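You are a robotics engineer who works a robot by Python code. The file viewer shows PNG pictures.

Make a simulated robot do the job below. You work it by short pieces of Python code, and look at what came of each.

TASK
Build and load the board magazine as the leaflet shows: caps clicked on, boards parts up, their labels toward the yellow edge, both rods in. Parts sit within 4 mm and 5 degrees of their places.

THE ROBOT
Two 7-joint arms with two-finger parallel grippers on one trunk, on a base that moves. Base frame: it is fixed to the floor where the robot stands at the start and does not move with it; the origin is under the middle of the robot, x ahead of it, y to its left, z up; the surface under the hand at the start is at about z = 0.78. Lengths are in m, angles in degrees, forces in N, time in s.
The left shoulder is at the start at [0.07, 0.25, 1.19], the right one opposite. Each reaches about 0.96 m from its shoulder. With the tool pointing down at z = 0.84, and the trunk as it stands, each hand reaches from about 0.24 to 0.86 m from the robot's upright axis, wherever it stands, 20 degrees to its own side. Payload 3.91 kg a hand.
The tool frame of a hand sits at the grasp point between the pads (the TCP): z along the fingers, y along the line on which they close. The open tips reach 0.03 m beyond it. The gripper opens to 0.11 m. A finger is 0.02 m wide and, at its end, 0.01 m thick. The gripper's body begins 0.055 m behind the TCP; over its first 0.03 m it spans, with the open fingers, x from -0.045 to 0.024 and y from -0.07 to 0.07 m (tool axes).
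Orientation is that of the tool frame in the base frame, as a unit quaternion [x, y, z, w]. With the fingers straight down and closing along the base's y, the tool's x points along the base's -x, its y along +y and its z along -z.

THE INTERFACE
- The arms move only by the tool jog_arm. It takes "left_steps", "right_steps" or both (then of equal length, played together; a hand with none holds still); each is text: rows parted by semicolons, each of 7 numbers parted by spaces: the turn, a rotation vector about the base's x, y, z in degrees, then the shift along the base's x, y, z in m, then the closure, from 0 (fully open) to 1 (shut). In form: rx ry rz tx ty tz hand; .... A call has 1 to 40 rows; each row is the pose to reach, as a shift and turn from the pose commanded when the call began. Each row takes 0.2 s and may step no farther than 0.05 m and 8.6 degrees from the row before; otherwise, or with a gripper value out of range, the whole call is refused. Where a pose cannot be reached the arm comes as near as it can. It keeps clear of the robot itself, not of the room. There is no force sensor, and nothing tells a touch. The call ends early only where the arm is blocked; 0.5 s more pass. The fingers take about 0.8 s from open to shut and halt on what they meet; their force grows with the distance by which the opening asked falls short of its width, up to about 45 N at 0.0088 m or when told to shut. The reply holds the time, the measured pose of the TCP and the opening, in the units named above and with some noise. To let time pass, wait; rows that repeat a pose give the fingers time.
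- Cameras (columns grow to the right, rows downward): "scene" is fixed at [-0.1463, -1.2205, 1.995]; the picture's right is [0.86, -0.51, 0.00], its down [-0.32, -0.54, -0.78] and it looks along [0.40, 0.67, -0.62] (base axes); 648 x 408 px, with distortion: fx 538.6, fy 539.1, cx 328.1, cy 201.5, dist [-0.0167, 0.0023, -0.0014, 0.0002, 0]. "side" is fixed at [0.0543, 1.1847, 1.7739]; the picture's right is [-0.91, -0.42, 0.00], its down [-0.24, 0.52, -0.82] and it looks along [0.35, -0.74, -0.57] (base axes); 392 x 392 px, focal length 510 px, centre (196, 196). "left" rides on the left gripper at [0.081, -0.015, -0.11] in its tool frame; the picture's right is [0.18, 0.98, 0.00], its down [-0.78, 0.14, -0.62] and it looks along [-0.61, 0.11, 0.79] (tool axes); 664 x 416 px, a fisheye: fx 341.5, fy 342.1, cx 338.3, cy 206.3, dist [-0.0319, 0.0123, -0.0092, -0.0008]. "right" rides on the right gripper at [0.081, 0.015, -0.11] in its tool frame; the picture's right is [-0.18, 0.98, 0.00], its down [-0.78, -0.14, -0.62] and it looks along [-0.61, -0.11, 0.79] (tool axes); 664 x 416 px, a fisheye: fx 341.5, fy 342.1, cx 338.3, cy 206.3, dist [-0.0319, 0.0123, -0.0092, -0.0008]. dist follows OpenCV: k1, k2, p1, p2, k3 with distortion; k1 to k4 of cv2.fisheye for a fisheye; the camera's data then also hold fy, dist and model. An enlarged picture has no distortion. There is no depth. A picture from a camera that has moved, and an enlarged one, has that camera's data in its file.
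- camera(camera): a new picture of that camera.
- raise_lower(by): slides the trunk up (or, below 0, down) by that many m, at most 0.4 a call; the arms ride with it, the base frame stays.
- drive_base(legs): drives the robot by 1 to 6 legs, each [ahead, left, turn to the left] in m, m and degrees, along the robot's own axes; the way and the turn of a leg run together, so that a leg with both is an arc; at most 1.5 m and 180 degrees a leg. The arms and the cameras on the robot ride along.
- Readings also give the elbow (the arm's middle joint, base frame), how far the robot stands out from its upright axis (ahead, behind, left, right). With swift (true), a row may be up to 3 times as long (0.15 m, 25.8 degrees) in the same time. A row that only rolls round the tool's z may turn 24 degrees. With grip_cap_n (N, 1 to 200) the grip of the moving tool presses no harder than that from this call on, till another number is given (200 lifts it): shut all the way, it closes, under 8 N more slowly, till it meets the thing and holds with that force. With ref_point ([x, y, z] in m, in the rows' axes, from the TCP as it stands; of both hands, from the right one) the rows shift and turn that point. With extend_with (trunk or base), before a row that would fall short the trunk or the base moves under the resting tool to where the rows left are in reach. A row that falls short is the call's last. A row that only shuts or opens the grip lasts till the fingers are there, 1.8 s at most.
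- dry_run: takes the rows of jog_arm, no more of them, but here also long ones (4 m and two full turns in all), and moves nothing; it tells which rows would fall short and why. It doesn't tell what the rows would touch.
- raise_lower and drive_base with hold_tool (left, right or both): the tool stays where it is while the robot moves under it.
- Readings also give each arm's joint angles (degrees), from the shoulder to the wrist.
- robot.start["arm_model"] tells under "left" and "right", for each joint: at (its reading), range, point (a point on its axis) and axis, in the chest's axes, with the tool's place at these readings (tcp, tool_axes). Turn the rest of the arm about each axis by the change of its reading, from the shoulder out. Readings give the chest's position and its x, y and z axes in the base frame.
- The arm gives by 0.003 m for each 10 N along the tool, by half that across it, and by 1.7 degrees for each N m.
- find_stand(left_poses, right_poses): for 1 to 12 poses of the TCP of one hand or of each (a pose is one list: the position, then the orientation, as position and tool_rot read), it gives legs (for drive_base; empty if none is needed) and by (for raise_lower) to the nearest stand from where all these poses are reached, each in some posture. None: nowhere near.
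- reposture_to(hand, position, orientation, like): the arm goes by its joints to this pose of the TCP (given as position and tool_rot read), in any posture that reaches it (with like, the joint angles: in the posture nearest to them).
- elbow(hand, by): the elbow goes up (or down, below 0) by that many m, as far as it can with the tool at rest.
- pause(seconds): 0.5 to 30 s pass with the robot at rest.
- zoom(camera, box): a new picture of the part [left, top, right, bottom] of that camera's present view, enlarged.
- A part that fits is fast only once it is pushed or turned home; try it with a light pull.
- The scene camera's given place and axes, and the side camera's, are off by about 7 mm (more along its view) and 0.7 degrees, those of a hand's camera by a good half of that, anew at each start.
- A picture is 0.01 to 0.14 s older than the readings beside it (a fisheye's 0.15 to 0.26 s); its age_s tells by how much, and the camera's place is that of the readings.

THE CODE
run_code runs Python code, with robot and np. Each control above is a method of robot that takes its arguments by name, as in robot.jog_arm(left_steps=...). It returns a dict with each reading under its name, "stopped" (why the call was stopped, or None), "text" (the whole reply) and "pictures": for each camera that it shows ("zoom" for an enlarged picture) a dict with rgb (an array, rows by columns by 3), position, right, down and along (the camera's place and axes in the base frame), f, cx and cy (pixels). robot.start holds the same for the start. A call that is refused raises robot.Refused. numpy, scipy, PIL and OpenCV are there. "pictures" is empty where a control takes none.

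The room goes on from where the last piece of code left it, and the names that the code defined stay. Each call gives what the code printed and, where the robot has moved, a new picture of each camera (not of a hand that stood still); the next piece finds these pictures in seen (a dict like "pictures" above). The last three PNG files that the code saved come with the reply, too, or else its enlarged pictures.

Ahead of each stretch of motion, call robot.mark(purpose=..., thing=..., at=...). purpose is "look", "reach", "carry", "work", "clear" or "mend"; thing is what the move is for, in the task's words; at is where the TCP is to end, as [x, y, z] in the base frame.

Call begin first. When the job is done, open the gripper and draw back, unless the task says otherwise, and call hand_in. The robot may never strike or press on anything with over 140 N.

Request:
begin()

```text
The code runs in /workdir/runs/start0.
time_s: 0.0
left_position: [0.4679, 0.1795, 1.1977]
left_tool_rot: [-0.001, 1.0, 0.0, -0.001]
left_grip_width: 0.11
left_joint angles: [95.0, 41.5, -63.1, 115.4, -72.5, 115.2, -101.3]
left_elbow: [0.3798, 0.5001, 1.225]
right_position: [0.402, -0.1359, 1.1529]
right_tool_rot: [0.0, 1.0, -0.001, -0.001]
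right_grip_width: 0.1098
right_joint angles: [88.6, 36.4, -60.2, 127.2, -72.6, 113.4, -85.9]
right_elbow: [0.3994, -0.4752, 1.1932]
trunk travel left (down, up): [-0.625, 0.315]
robot x, y, heading: [0.0033, -0.0017, 0.0]
stands out: [0.514, 0.29, 0.583, 0.555]
chest position: [0.0057, 0.0008, 1.1887]
chest axes: [[1.0, 0.0, -0.0037], [0.0, 1.0, -0.0002], [0.0037, 0.0002, 1.0]]
at 0 s; pictures: scene, right, left, side
```

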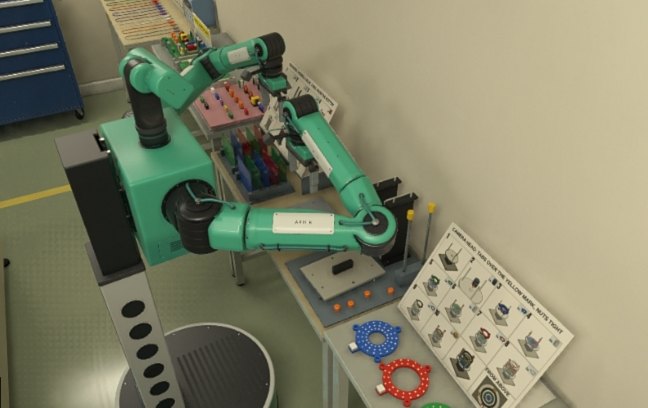

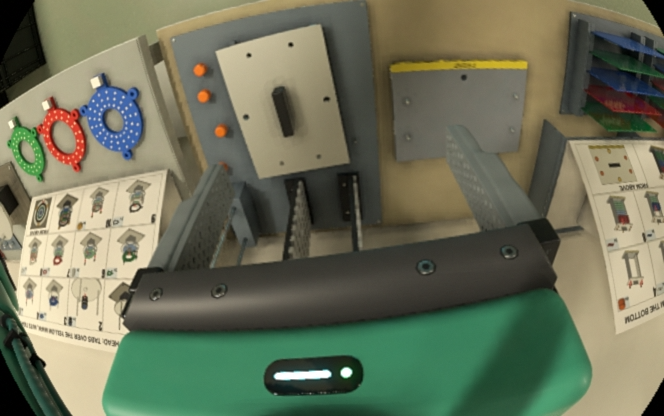

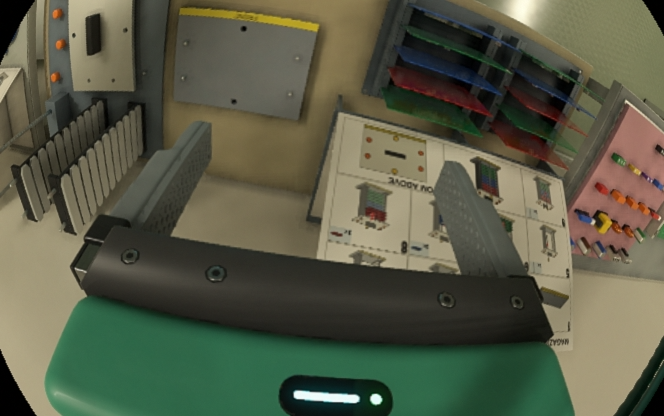

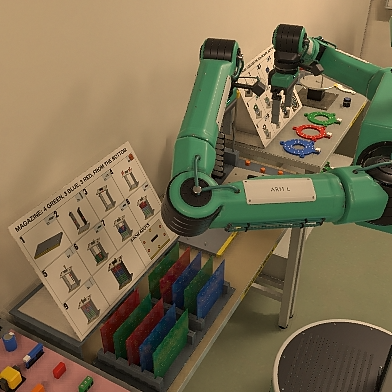

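```python
from PIL import Image
import cv2, os
def sv(p,name):
    Image.fromarray(p['rgb']).save(name)
r=robot.zoom(camera='side',box=[0,130,190,330]); p=r['pictures']['zoom']; print(p['rgb'].shape, {k:v for k,v in p.items() if k!='rgb'}); sv(p,'a.png')
r=robot.zoom(camera='side',box=[10,190,110,290]); p=r['pictures']['zoom']; sv(p,'b.png')
r=robot.zoom(camera='side',box=[80,140,180,240]); p=r['pictures']['zoom']; sv(p,'c.png')
print(robot.start.keys()); print(robot.start['arm_model'])
```

```text
(392, 392, 3) {'position': array([0.0543, 1.1847, 1.7739]), 'right': array([-0.907, -0.421,  0.   ]), 'down': array([-0.2408,  0.5187, -0.8203]), 'along': array([ 0.3454, -0.7441, -0.5719]), 'f': 999.3, 'cx': 384.2, 'cy': 129.4, 'age_s': 0.05}
dict_keys(['stopped', 'text', 'time_s', 'left_position', 'left_tool_rot', 'left_grip_width', 'left_joint angles', 'left_elbow', 'right_position', 'right_tool_rot', 'right_grip_width', 'right_joint angles', 'right_elbow', 'trunk travel left (down, up)', 'robot x, y, heading', 'stands out', 'chest position', 'chest axes', 'pictures', 'arm_model'])
{'left': {'at': [95.01, 41.54, -63.08, 115.42, -72.48, 115.17, -101.27], 'range': [[-66.0, 170.0], [-23.0, 147.0], [-147.0, 147.0], [2.0, 144.0], [-164.0, 164.0], [-115.0, 115.0], [-172.0, 172.0]], 'point': [[0.0655, 0.1742, 0.0006], [0.0655, 0.2498, 0.0006], [0.155, 0.3294, 0.0088], [0.3747, 0.5017, 0.038], [0.4135, 0.4029, 0.0941], [0.4575, 0.1796, 0.2013], [0.4578, 0.1796, 0.1463]], 'axis': [[0.0, -1.0, -0.0002], [-0.091, -0.0002, 0.9958], [-0.7454, -0.6631, -0.0682], [0.3801, -0.3387, -0.8607], [-0.1747, 0.8875, -0.4264], [0.9806, 0.196, 0.0063], [-0.0064, 0.0, 1.0]], 'slides': [False, False, False, False, False, False, False], 'tcp': [0.4587, 0.1796, 0.0113], 'tool_axes': [[-1.0, -0.0005, -0.0064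], [-0.0005, 1.0, 0.0], [0.0064, 0.0, -1.0]]}, 'right': {'at': [88.63, 36.44, -60.2, 127.22, -72.56, 113.43, -85.92], 'range': [[-66.0, 170.0], [-23.0, 147.0], [-147.0, 147.0], [2.0, 144.0], [-164.0, 164.0], [-115.0, 115.0], [-172.0, 172.0]], 'point': [[0.0655, -0.1746, 0.0006], [0.0655, -0.2502, 0.0005], [0.1621, -0.3215, -0.0014], [0.3978, -0.4738, 0.0037], [0.4089, -0.3665, 0.0564], [0.3918, -0.1363, 0.1564], [0.3921, -0.1363, 0.1014]], 'axis': [[0.0, -1.0, -0.0002], [-0.0202, 0.0002, -0.9998], [0.8043, -0.594, -0.0164], [-0.2776, -0.3999, 0.8735], [-0.068, 0.9151, 0.3974], [-0.9974, -0.0713, -0.0065], [0.0065, 0.0001, -1.0]], 'slides': [False, False, False, False, False, False, False], 'tcp': [0.393, -0.1362, -0.0336], 'tool_axes': [[-1.0, -0.0002, -0.0065], [-0.0002, 1.0, 0.0001], [0.0065, 0.0001, -1.0]]}}
at 0 s; pictures: a.png, b.png, c.png
```

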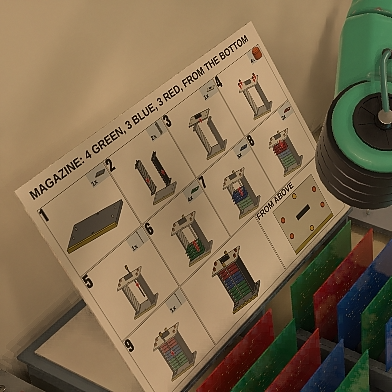

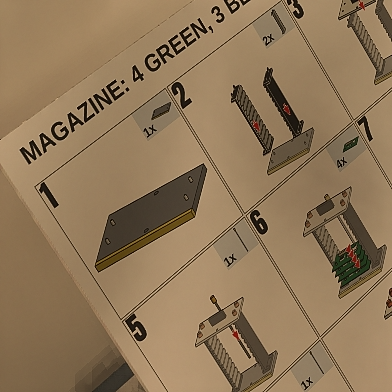

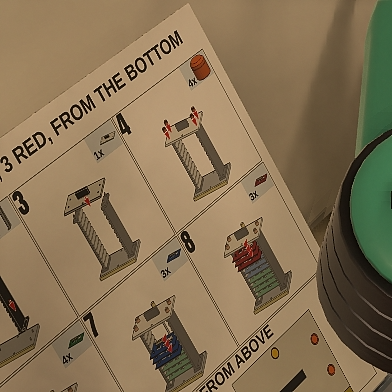

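```python
def Z(cam,box):
    r=robot.zoom(camera=cam,box=[int(b) for b in box]); return r['pictures']['zoom']
def tile(ims,cols,name,scale=1):
    h=max(i.shape[0] for i in ims); w=max(i.shape[1] for i in ims)
    rows=(len(ims)+cols-1)//cols
    out=np.zeros((h*rows,w*cols,3),np.uint8)
    for k,i in enumerate(ims):
        out[(k//cols)*h:(k//cols)*h+i.shape[0],(k%cols)*w:(k%cols)*w+i.shape[1]]=i
    if scale!=1: out=cv2.resize(out,None,fx=scale,fy=scale,interpolation=cv2.INTER_CUBIC)
    Image.fromarray(out).save(name)
cs=[(45,240),(77,217),(102,198),(124,178),(68,272),(93,247),(117,224),(140,207),(87,304),(117,273),(150,237)]
ims=[Z('side',[x-25,y-25,x+25,y+25])['rgb'] for x,y in cs]
tile(ims[:4],2,'a.png',1.5);tile(ims[4:8],2,'b.png',1.5);tile(ims[8:],2,'c.png',1.5)
```

```text
at 0 s; pictures: a.png, b.png, c.png
```

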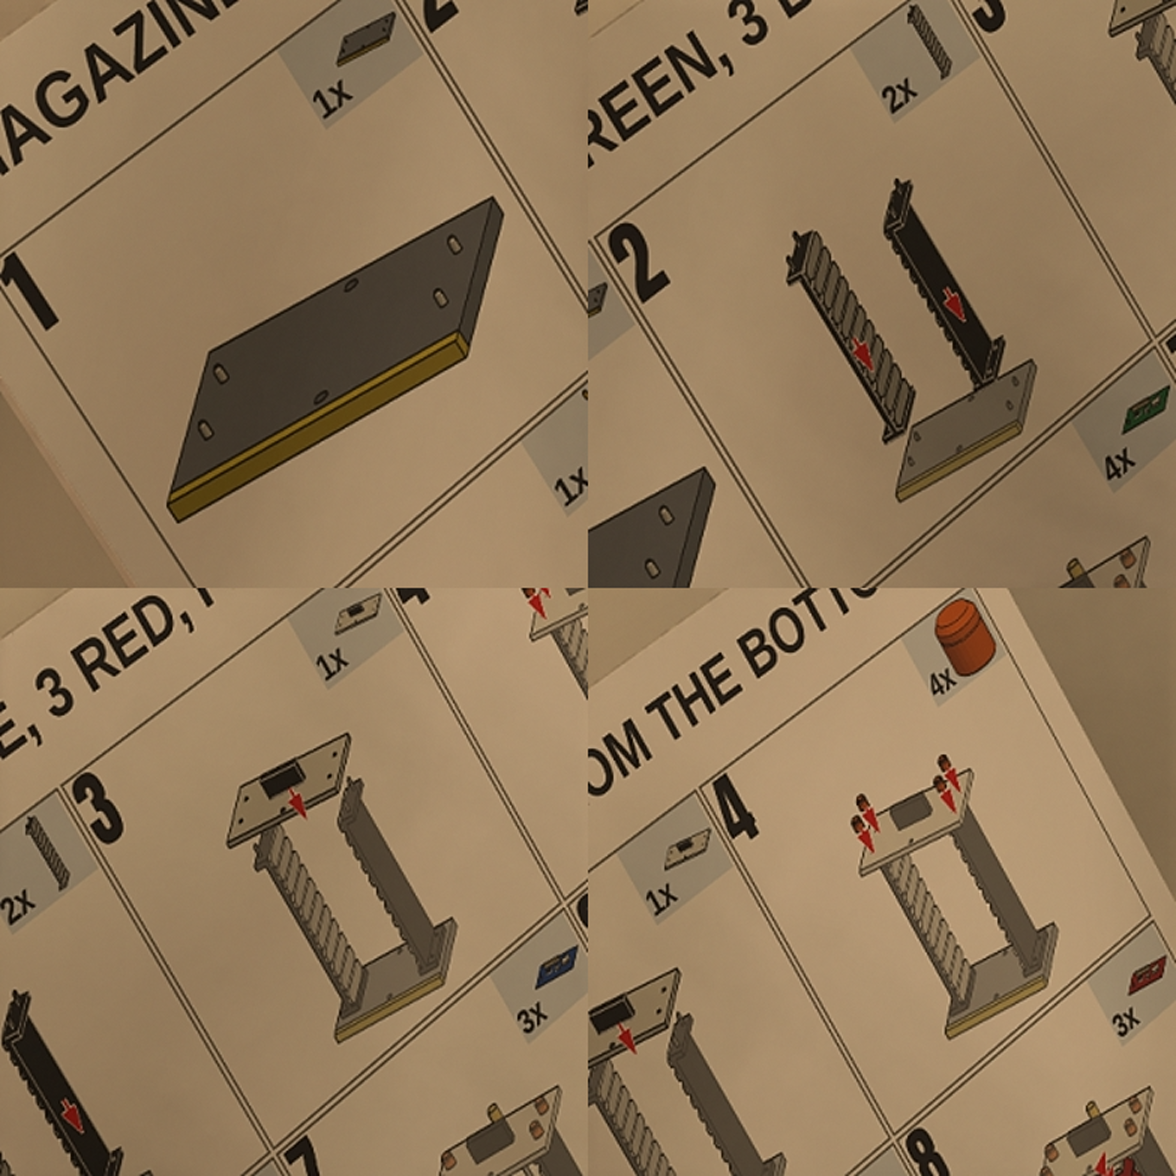

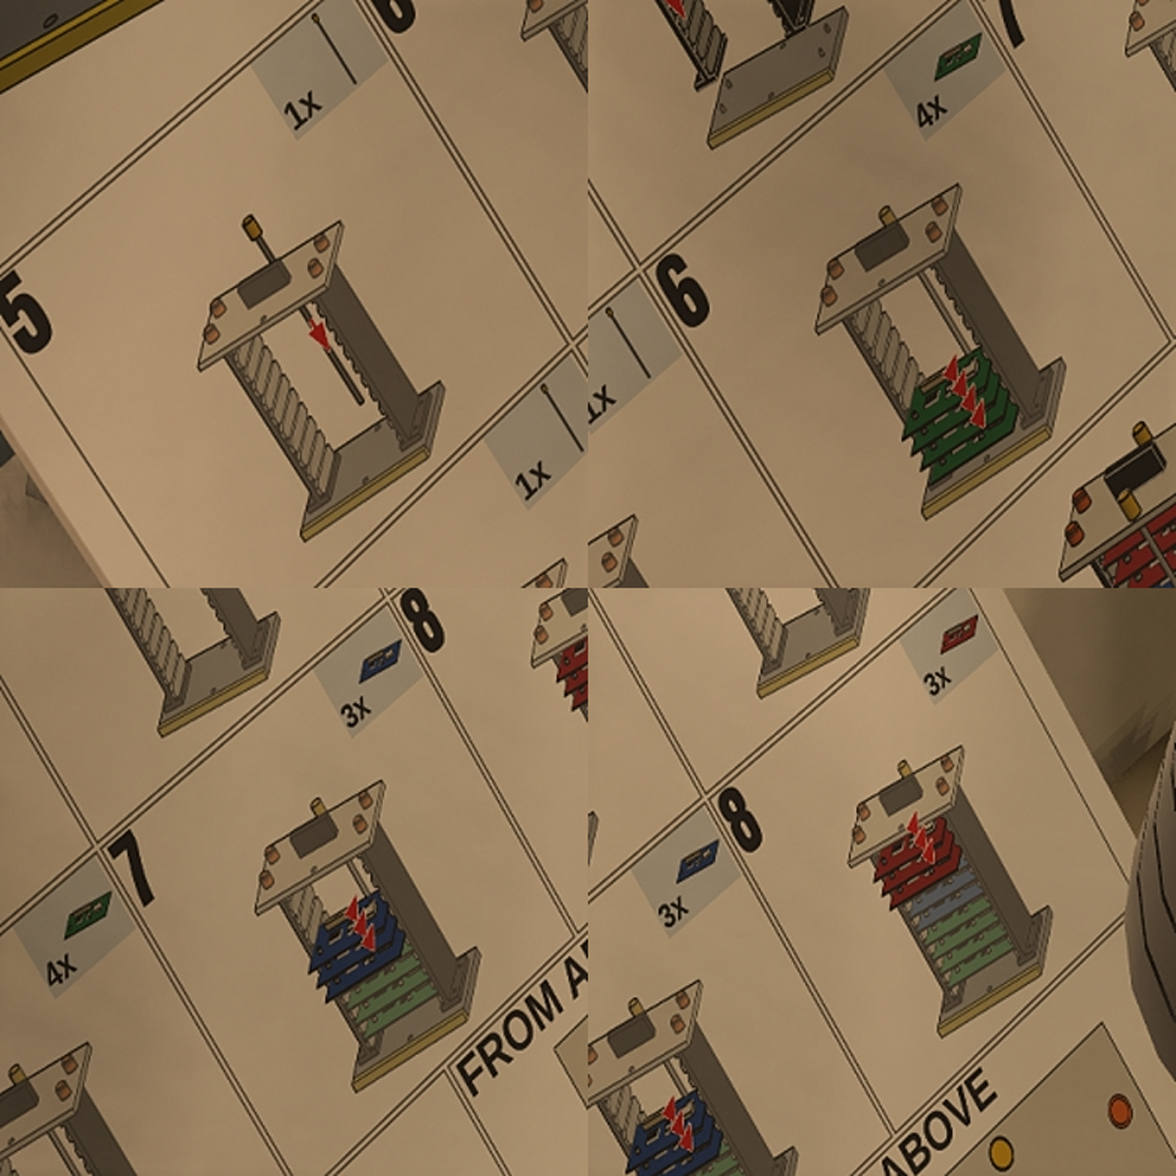

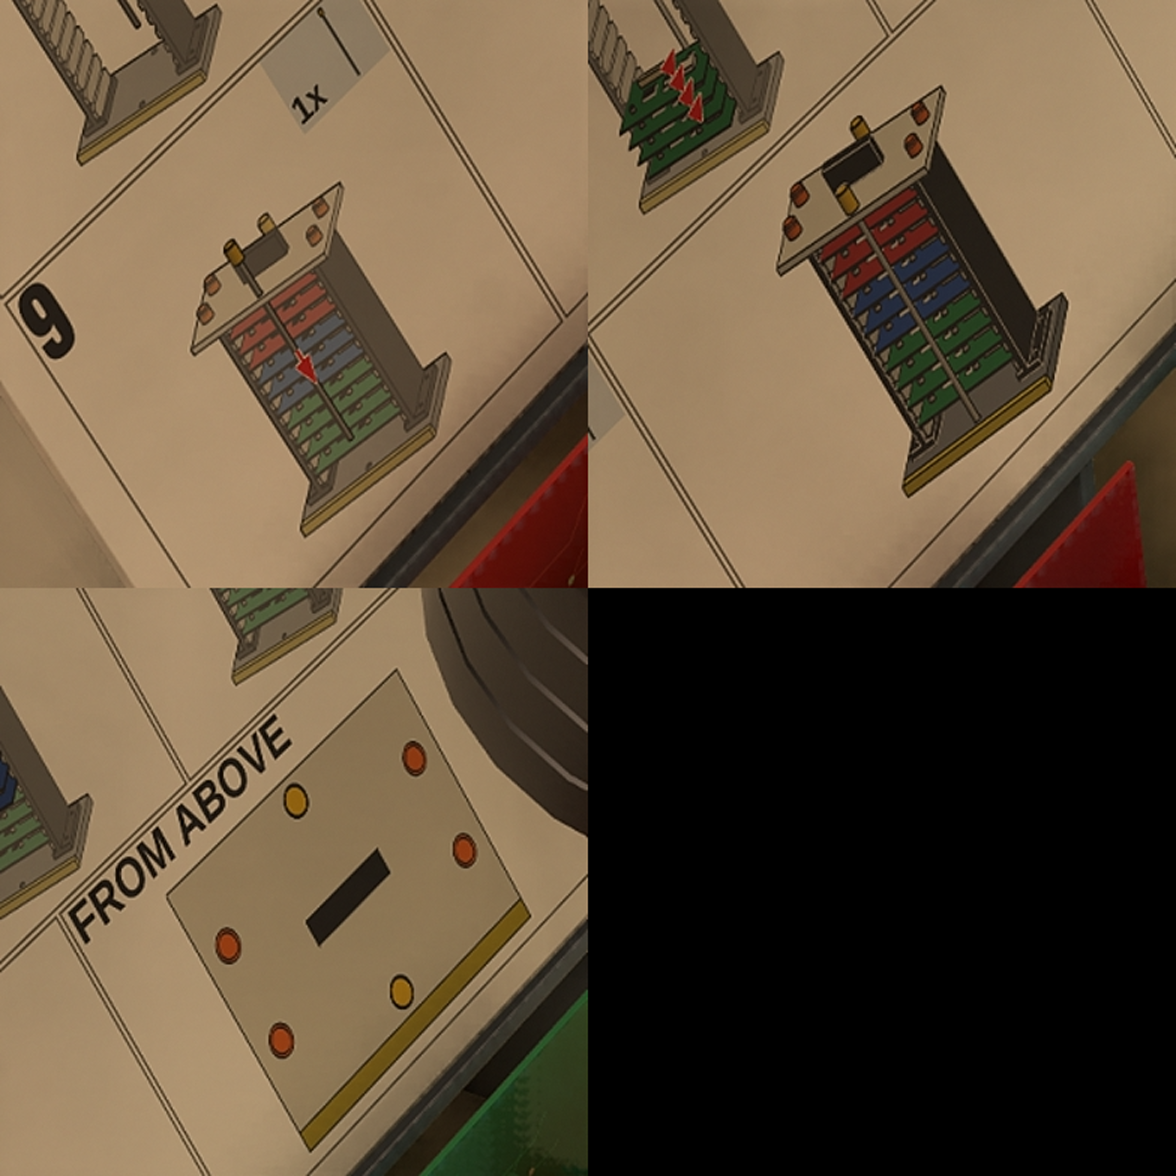

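```python
p=Z('right',[150,0,400,160]); print(p['rgb'].shape,{k:v for k,v in p.items() if k!='rgb'}); sv(p,'a.png')
p=Z('right',[170,130,400,275]); sv(p,'b.png')
p=Z('right',[370,40,550,170]); sv(p,'c.png'); print(p['rgb'].shape,{k:v for k,v in p.items() if k!='rgb'})
print({k:v for k,v in robot.start['pictures']['right'].items() if k!='rgb'})
```

```text
(664, 664, 3) {'position': array([ 0.3206, -0.1209,  1.2641]), 'right': array([ 0.1777,  0.984 , -0.0024]), 'down': array([ 0.7762, -0.1388,  0.615 ]), 'along': array([ 0.6049, -0.1111, -0.7886]), 'f': 695.5, 'cx': 516.2, 'cy': 662.3, 'age_s': 0.177}
(664, 664, 3) {'position': array([ 0.3206, -0.1209,  1.2641]), 'right': array([ 0.1777,  0.984 , -0.0024]), 'down': array([ 0.7762, -0.1388,  0.615 ]), 'along': array([ 0.6049, -0.1111, -0.7886]), 'f': 922.0, 'cx': -86.3, 'cy': 675.2, 'age_s': 0.177}
{'position': array([ 0.3206, -0.1209,  1.2641]), 'right': array([ 0.1777,  0.984 , -0.0024]), 'down': array([ 0.7762, -0.1388,  0.615 ]), 'along': array([ 0.6049, -0.1111, -0.7886]), 'f': 341.5, 'cx': 338.3, 'cy': 206.3, 'fy': 342.1, 'dist': array([-0.0319,  0.0123, -0.0092, -0.0008]), 'model': 'fisheye', 'age_s': 0.177}
at 0 s; pictures: a.png, b.png, c.png
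```

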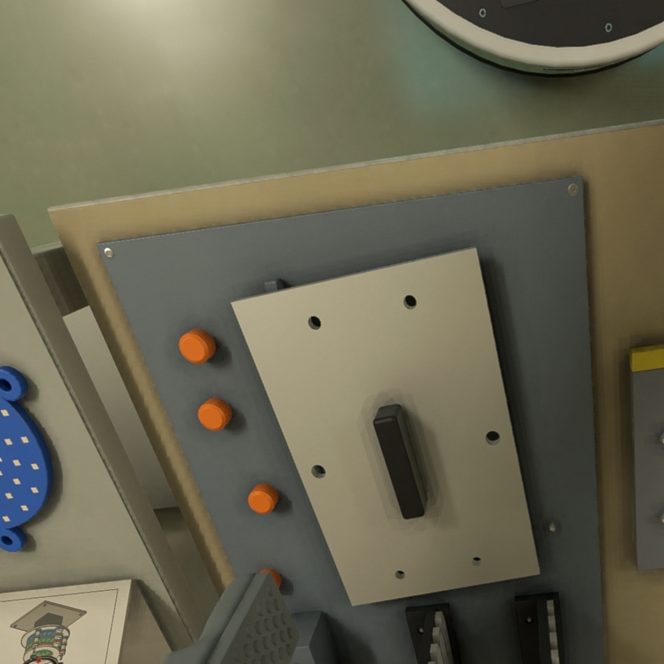

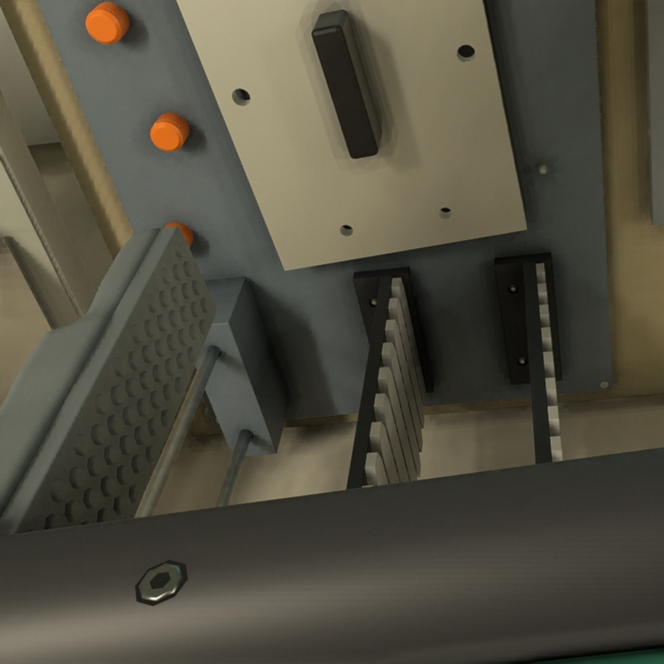

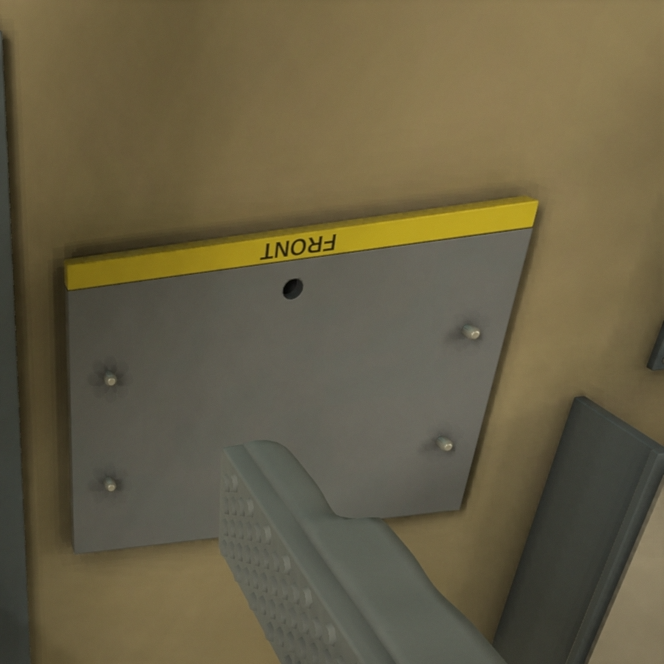

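```python
p=Z('left',[0,70,200,240]); sv(p,'a.png')
p=Z('left',[360,0,600,170]); sv(p,'b.png')
p=Z('scene',[280,170,450,330]); sv(p,'c.png'); print(p['rgb'].shape,{k:v for k,v in p.items() if k!='rgb'})
```

```text
(411, 648, 3) {'position': array([-0.1463, -1.2205,  1.995 ]), 'right': array([ 0.8609, -0.5088,  0.    ]), 'down': array([-0.317 , -0.5364, -0.7822]), 'along': array([ 0.398 ,  0.6733, -0.6231]), 'f': 1380.6, 'cx': 229.1, 'cy': 80.6, 'age_s': 0.107}
at 0 s; pictures: a.png, b.png, c.png
```

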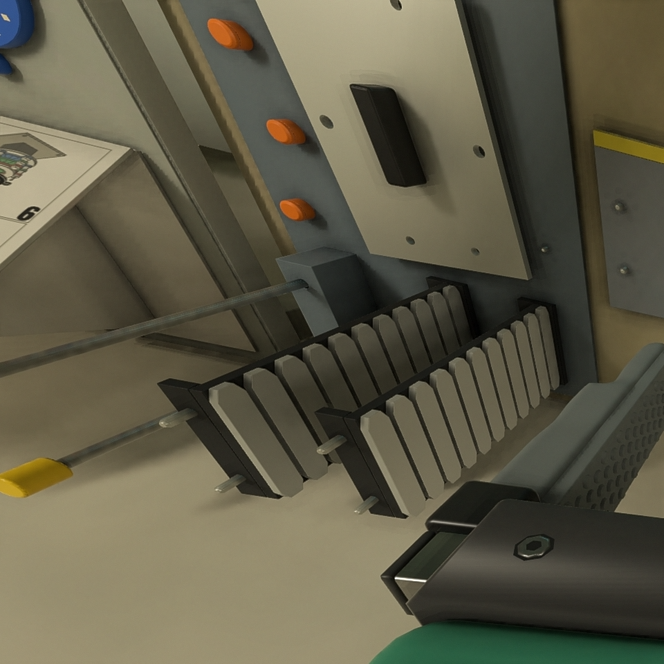

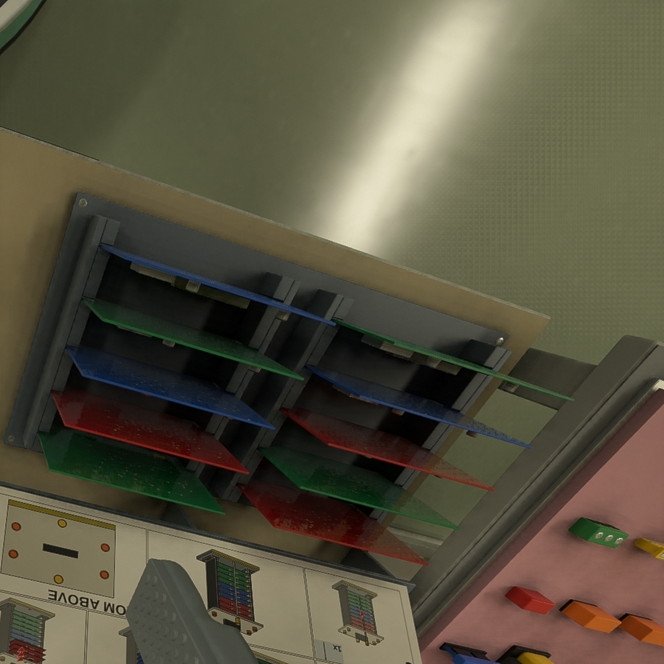

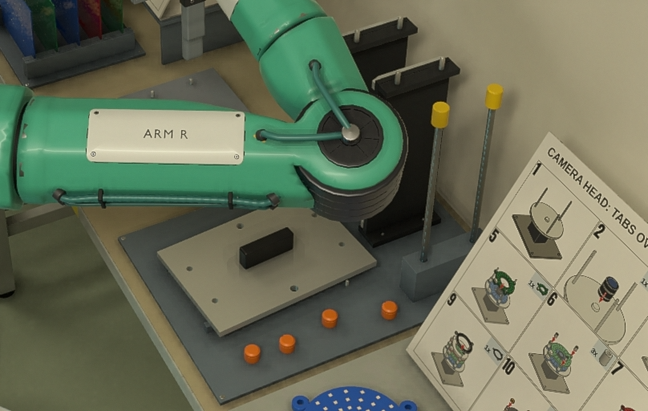

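```python
import time
from scipy.spatial.transform import Rotation as Rot
from scipy.optimize import least_squares
def camR(p): return np.stack([p['right'],p['down'],p['along']],1)
def ray(p,u,v):
    m=p.get('model'); fy=p.get('fy',p['f'])
    K=np.array([[p['f'],0,p['cx']],[0,fy,p['cy']],[0,0,1.]])
    pt=np.array([[[u,v]]],float)
    if m=='fisheye': xy=cv2.fisheye.undistortPoints(pt,K,np.array(p['dist'],float))[0,0]
    elif 'dist' in p: xy=cv2.undistortPoints(pt,K,np.array(p['dist'],float))[0,0]
    else: xy=np.array([(u-p['cx'])/p['f'],(v-p['cy'])/fy])
    d=camR(p)@np.array([xy[0],xy[1],1.]); return np.array(p['position'],float),d/np.linalg.norm(d)
def proj(p,P):
    P=np.atleast_2d(np.array(P,float)); c=(P-p['position'])@camR(p)
    fy=p.get('fy',p['f'])
    if p.get('model')=='fisheye':
        r=np.hypot(c[:,0],c[:,1]); th=np.arctan2(r,c[:,2]); k=p['dist']
        td=th*(1+k[0]*th**2+k[1]*th**4+k[2]*th**6+k[3]*th**8); s=td/np.maximum(r,1e-12)
        return np.stack([p['f']*c[:,0]*s+p['cx'],fy*c[:,1]*s+p['cy']],1)
    x=c[:,0]/c[:,2]; y=c[:,1]/c[:,2]
    if 'dist' in p:
        k1,k2,p1,p2,k3=p['dist']; r2=x*x+y*y; q=1+k1*r2+k2*r2**2+k3*r2**3
        x,y=x*q+2*p1*x*y+p2*(r2+2*x*x), y*q+p1*(r2+2*y*y)+2*p2*x*y
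    return np.stack([p['f']*x+p['cx'],fy*y+p['cy']],1)
def onz(p,u,v,z):
    o,d=ray(p,u,v); return o+d*(z-o[2])/d[2]
def tri(obs):
    A=np.zeros((3,3));b=np.zeros(3);L=[]
    for p,u,v in obs:
        o,d=ray(p,u,v); M=np.eye(3)-np.outer(d,d); A+=M;b+=M@o;L.append((o,M))
    X=np.linalg.solve(A,b); return X,[round(float(np.linalg.norm(M@(X-o)))*1000,1) for o,M in L]
def Zat(cam,P,half,base=None):
    p=base or robot.camera(camera=cam)['pictures'][cam]
    u,v=proj(p,P)[0]; H,W=p['rgb'].shape[:2]
    l=int(round(np.clip(u-half,0,W-2*half))); t=int(round(np.clip(v-half,0,H-2*half)))
    return Z(cam,[l,t,l+2*half,t+2*half])
np.set_printoptions(precision=4,suppress=True)
a=Z('side',[95,245,240,392]); sv(a,'a.png')
b=Z('scene',[200,120,300,210]); sv(b,'b.png')
c=Z('left',[370,0,510,140]); sv(c,'c.png')
```

```text
at 0 s; pictures: a.png, b.png, c.png
```

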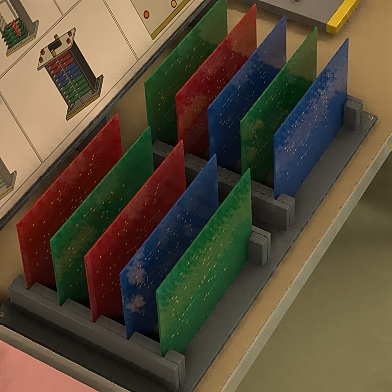

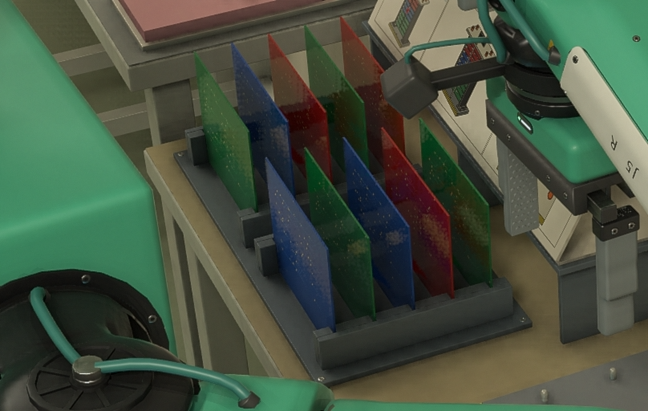

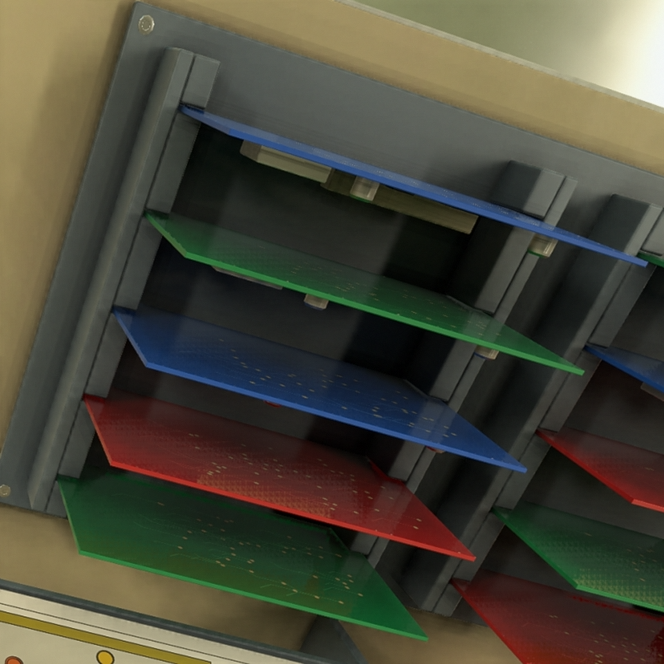

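```python
S0={c:robot.camera(camera=c)['pictures'][c] for c in ['left','right','scene','side']}
Lb=Z('left',[165,-0,330,130]); sv(Lb,'a.png')
Rb=Z('right',[380,45,540,170]); sv(Rb,'b.png')
Sb=Z('scene',[280,175,360,225]); sv(Sb,'c.png')
for q in (Lb,Rb,Sb): print({k:v for k,v in q.items() if k!='rgb'})
```

```text
{'position': array([0.3874, 0.1664, 1.3069]), 'right': array([-0.1785,  0.9839, -0.0007]), 'down': array([0.7761, 0.1413, 0.6146]), 'along': array([ 0.6048,  0.1092, -0.7888]), 'f': 1034.2, 'cx': 689.2, 'cy': 858.8, 'age_s': 0.197}
{'position': array([ 0.3206, -0.1209,  1.2641]), 'right': array([ 0.1777,  0.984 , -0.0024]), 'down': array([ 0.7762, -0.1388,  0.615 ]), 'along': array([ 0.6049, -0.1111, -0.7886]), 'f': 1050.3, 'cx': -129.7, 'cy': 704.9, 'age_s': 0.177}
{'position': array([-0.1463, -1.2205,  1.995 ]), 'right': array([ 0.8609, -0.5088,  0.    ]), 'down': array([-0.317 , -0.5364, -0.7822]), 'along': array([ 0.398 ,  0.6733, -0.6231]), 'f': 4364.3, 'cx': 389.7, 'cy': 217.2, 'age_s': 0.107}
at 0 s; pictures: a.png, b.png, c.png
```

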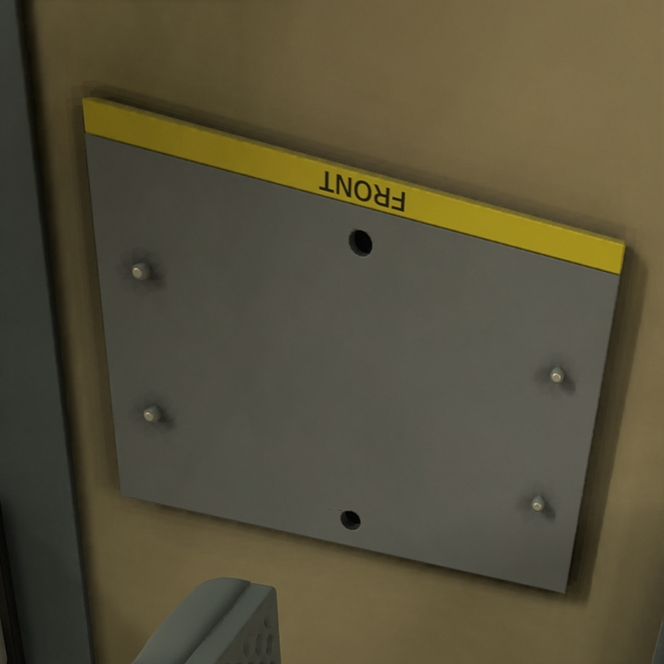

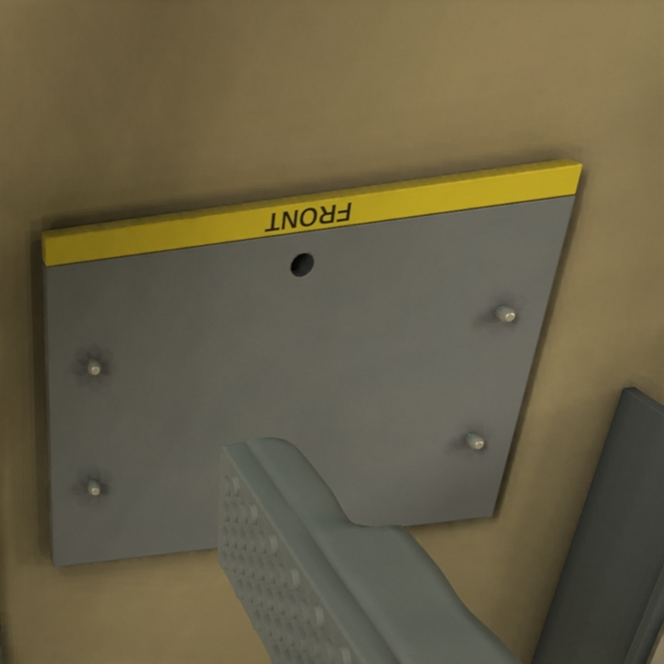

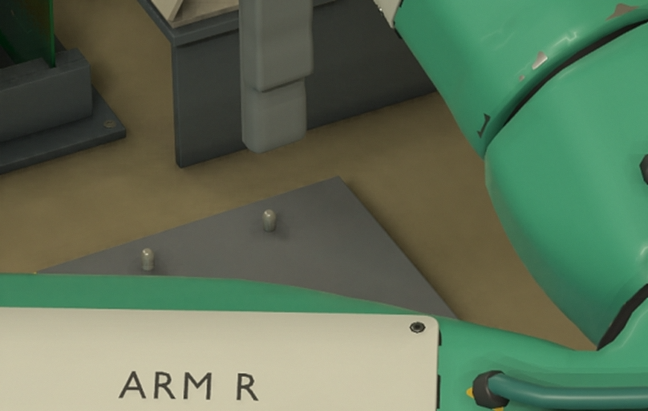

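```python
pts={'pinFR':((139,271),(94,369)),'pinBR':((150,414),(94,489)),'pinFL':((556,377),(509,316)),'pinBL':((537,505),(478,443)),'holeF':((360,242),(302,264)),
'cFR':((85,132),(46,265)),'cFL':((620,274),(576,194)),'cBR':((121,495),(56,565)),'cBL':((566,592),(493,516))}
for k,(a,b) in pts.items(): print(k,*tri([(Lb,*a),(Rb,*b)]))
print(tri([(Lb,556,377),(Rb,509,316),(Sb,148,251)]),tri([(Lb,537,505),(Rb,478,443),(Sb,269,212)]))
Lt=Z('left',[40,0,150,110]); sv(Lt,'a.png')
Rt=Z('right',[185,15,365,195]); sv(Rt,'b.png')
St=Z('scene',[290,235,410,320]); sv(St,'c.png')
```

```text
pinFR [ 0.5037 -0.0536  0.8023] [1.6, 1.6]
pinBR [ 0.5629 -0.0566  0.8026] [1.1, 1.1]
pinFL [0.5148 0.1265 0.7968] [1.1, 1.1]
pinBL [0.5747 0.1234 0.7967] [0.6, 0.6]
holeF [0.4774 0.0376 0.7927] [1.6, 1.6]
cFR [ 0.4574 -0.0706  0.7962] [1.6, 1.6]
cFL [0.4703 0.1493 0.7881] [1.8, 1.8]
cBR [ 0.6053 -0.0773  0.7982] [0.3, 0.3]
cBL [0.6213 0.1419 0.7883] [0.7, 0.7]
(array([0.5206, 0.1272, 0.7838]), [3.8, 5.4, 5.3]) (array([0.5816, 0.1242, 0.7833]), [3.1, 5.4, 4.3])
at 0 s; pictures: a.png, b.png, c.png
```

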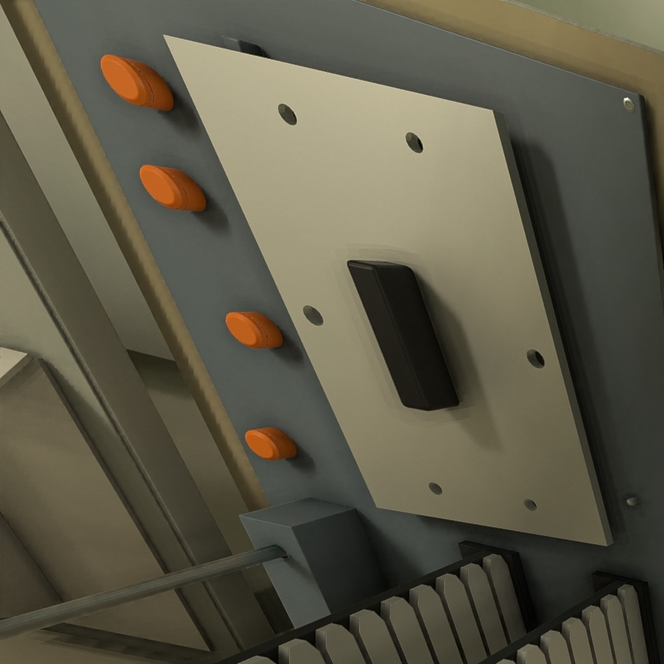

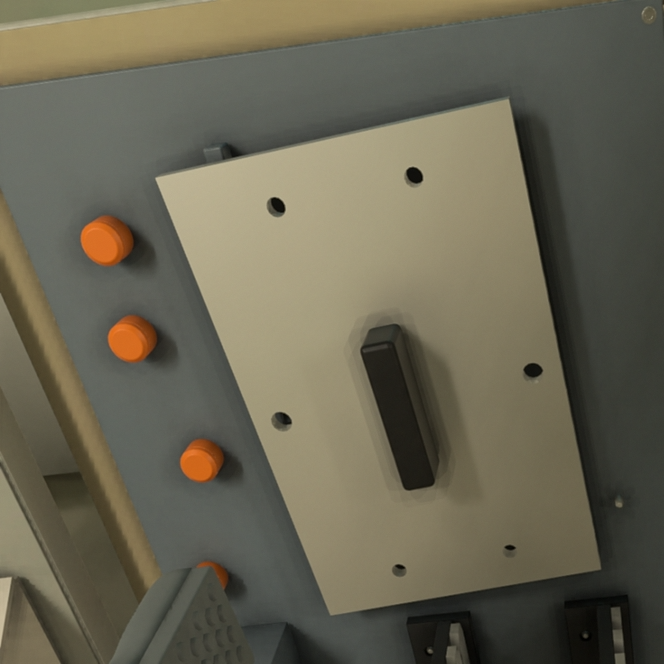

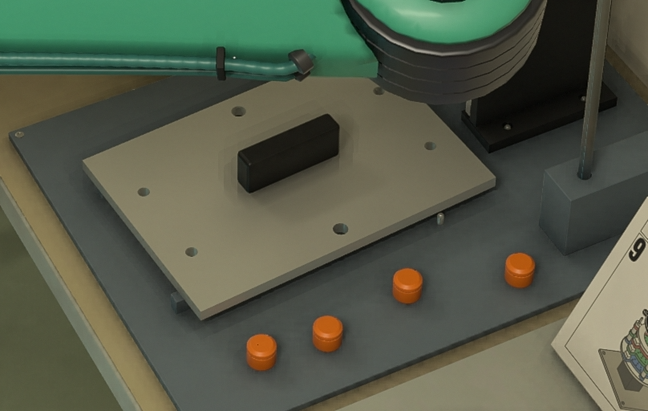

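```python
Lw=Z('left',[0,90,160,240]); sv(Lw,'a.png')
Sw=Z('scene',[360,165,450,230]); sv(Sw,'b.png')
Sg=Z('scene',[250,90,350,200]); sv(Sg,'c.png')
for i in range(4):
    r=robot.camera(camera='left'); print(r.get('left_position'),r.get('left_tool_rot'),r['pictures']['left']['position'],r['pictures']['left']['along'])
print(r['text'])
```

```text
None None [0.3874 0.1664 1.3069] [ 0.6048  0.1092 -0.7888]
None None [0.3874 0.1664 1.3069] [ 0.6048  0.1092 -0.7888]
None None [0.3874 0.1664 1.3069] [ 0.6048  0.1092 -0.7888]
None None [0.3874 0.1664 1.3069] [ 0.6048  0.1092 -0.7888]
taken
at 0 s; pictures: a.png, b.png, c.png
```

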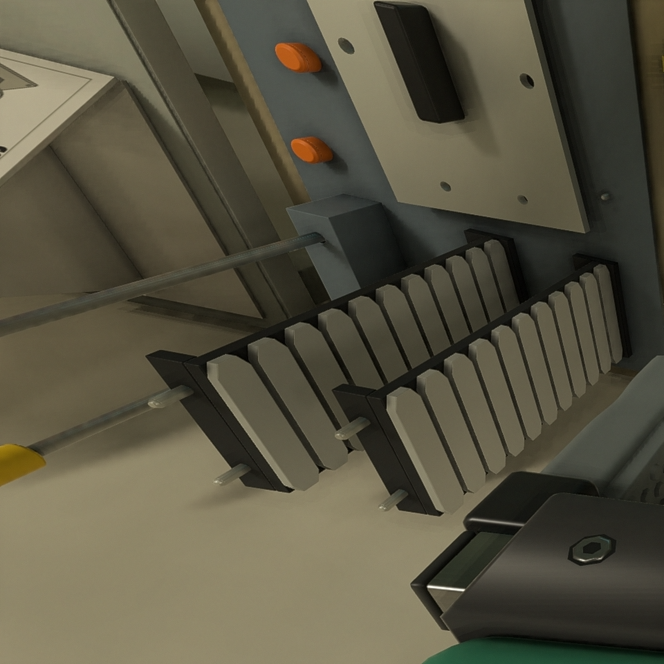

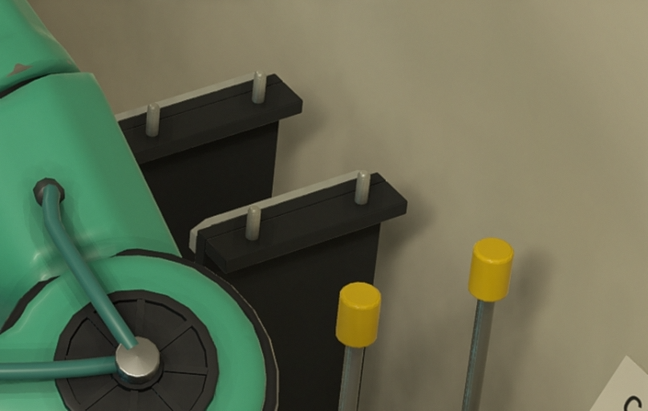

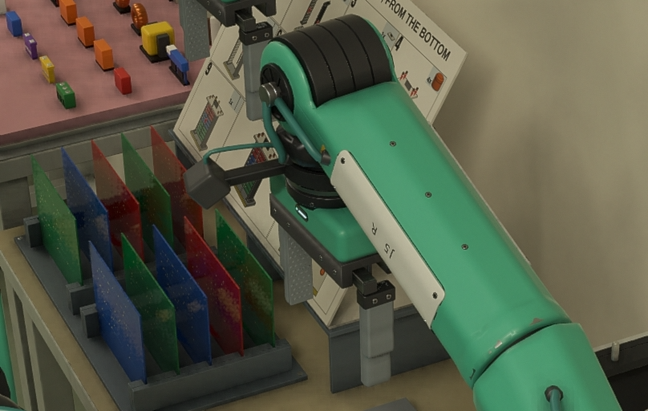

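```python
Dk=Z('side',[95,245,240,392]); Sk=Z('scene',[200,120,300,210]); Lk=Z('left',[365,0,595,175])
Image.fromarray(cv2.resize(Dk['rgb'],None,fx=2,fy=2,interpolation=cv2.INTER_CUBIC)).save('a.png'); sv(Sk,'b.png'); sv(Lk,'c.png')
```

```text
at 0 s; pictures: a.png, b.png, c.png
```

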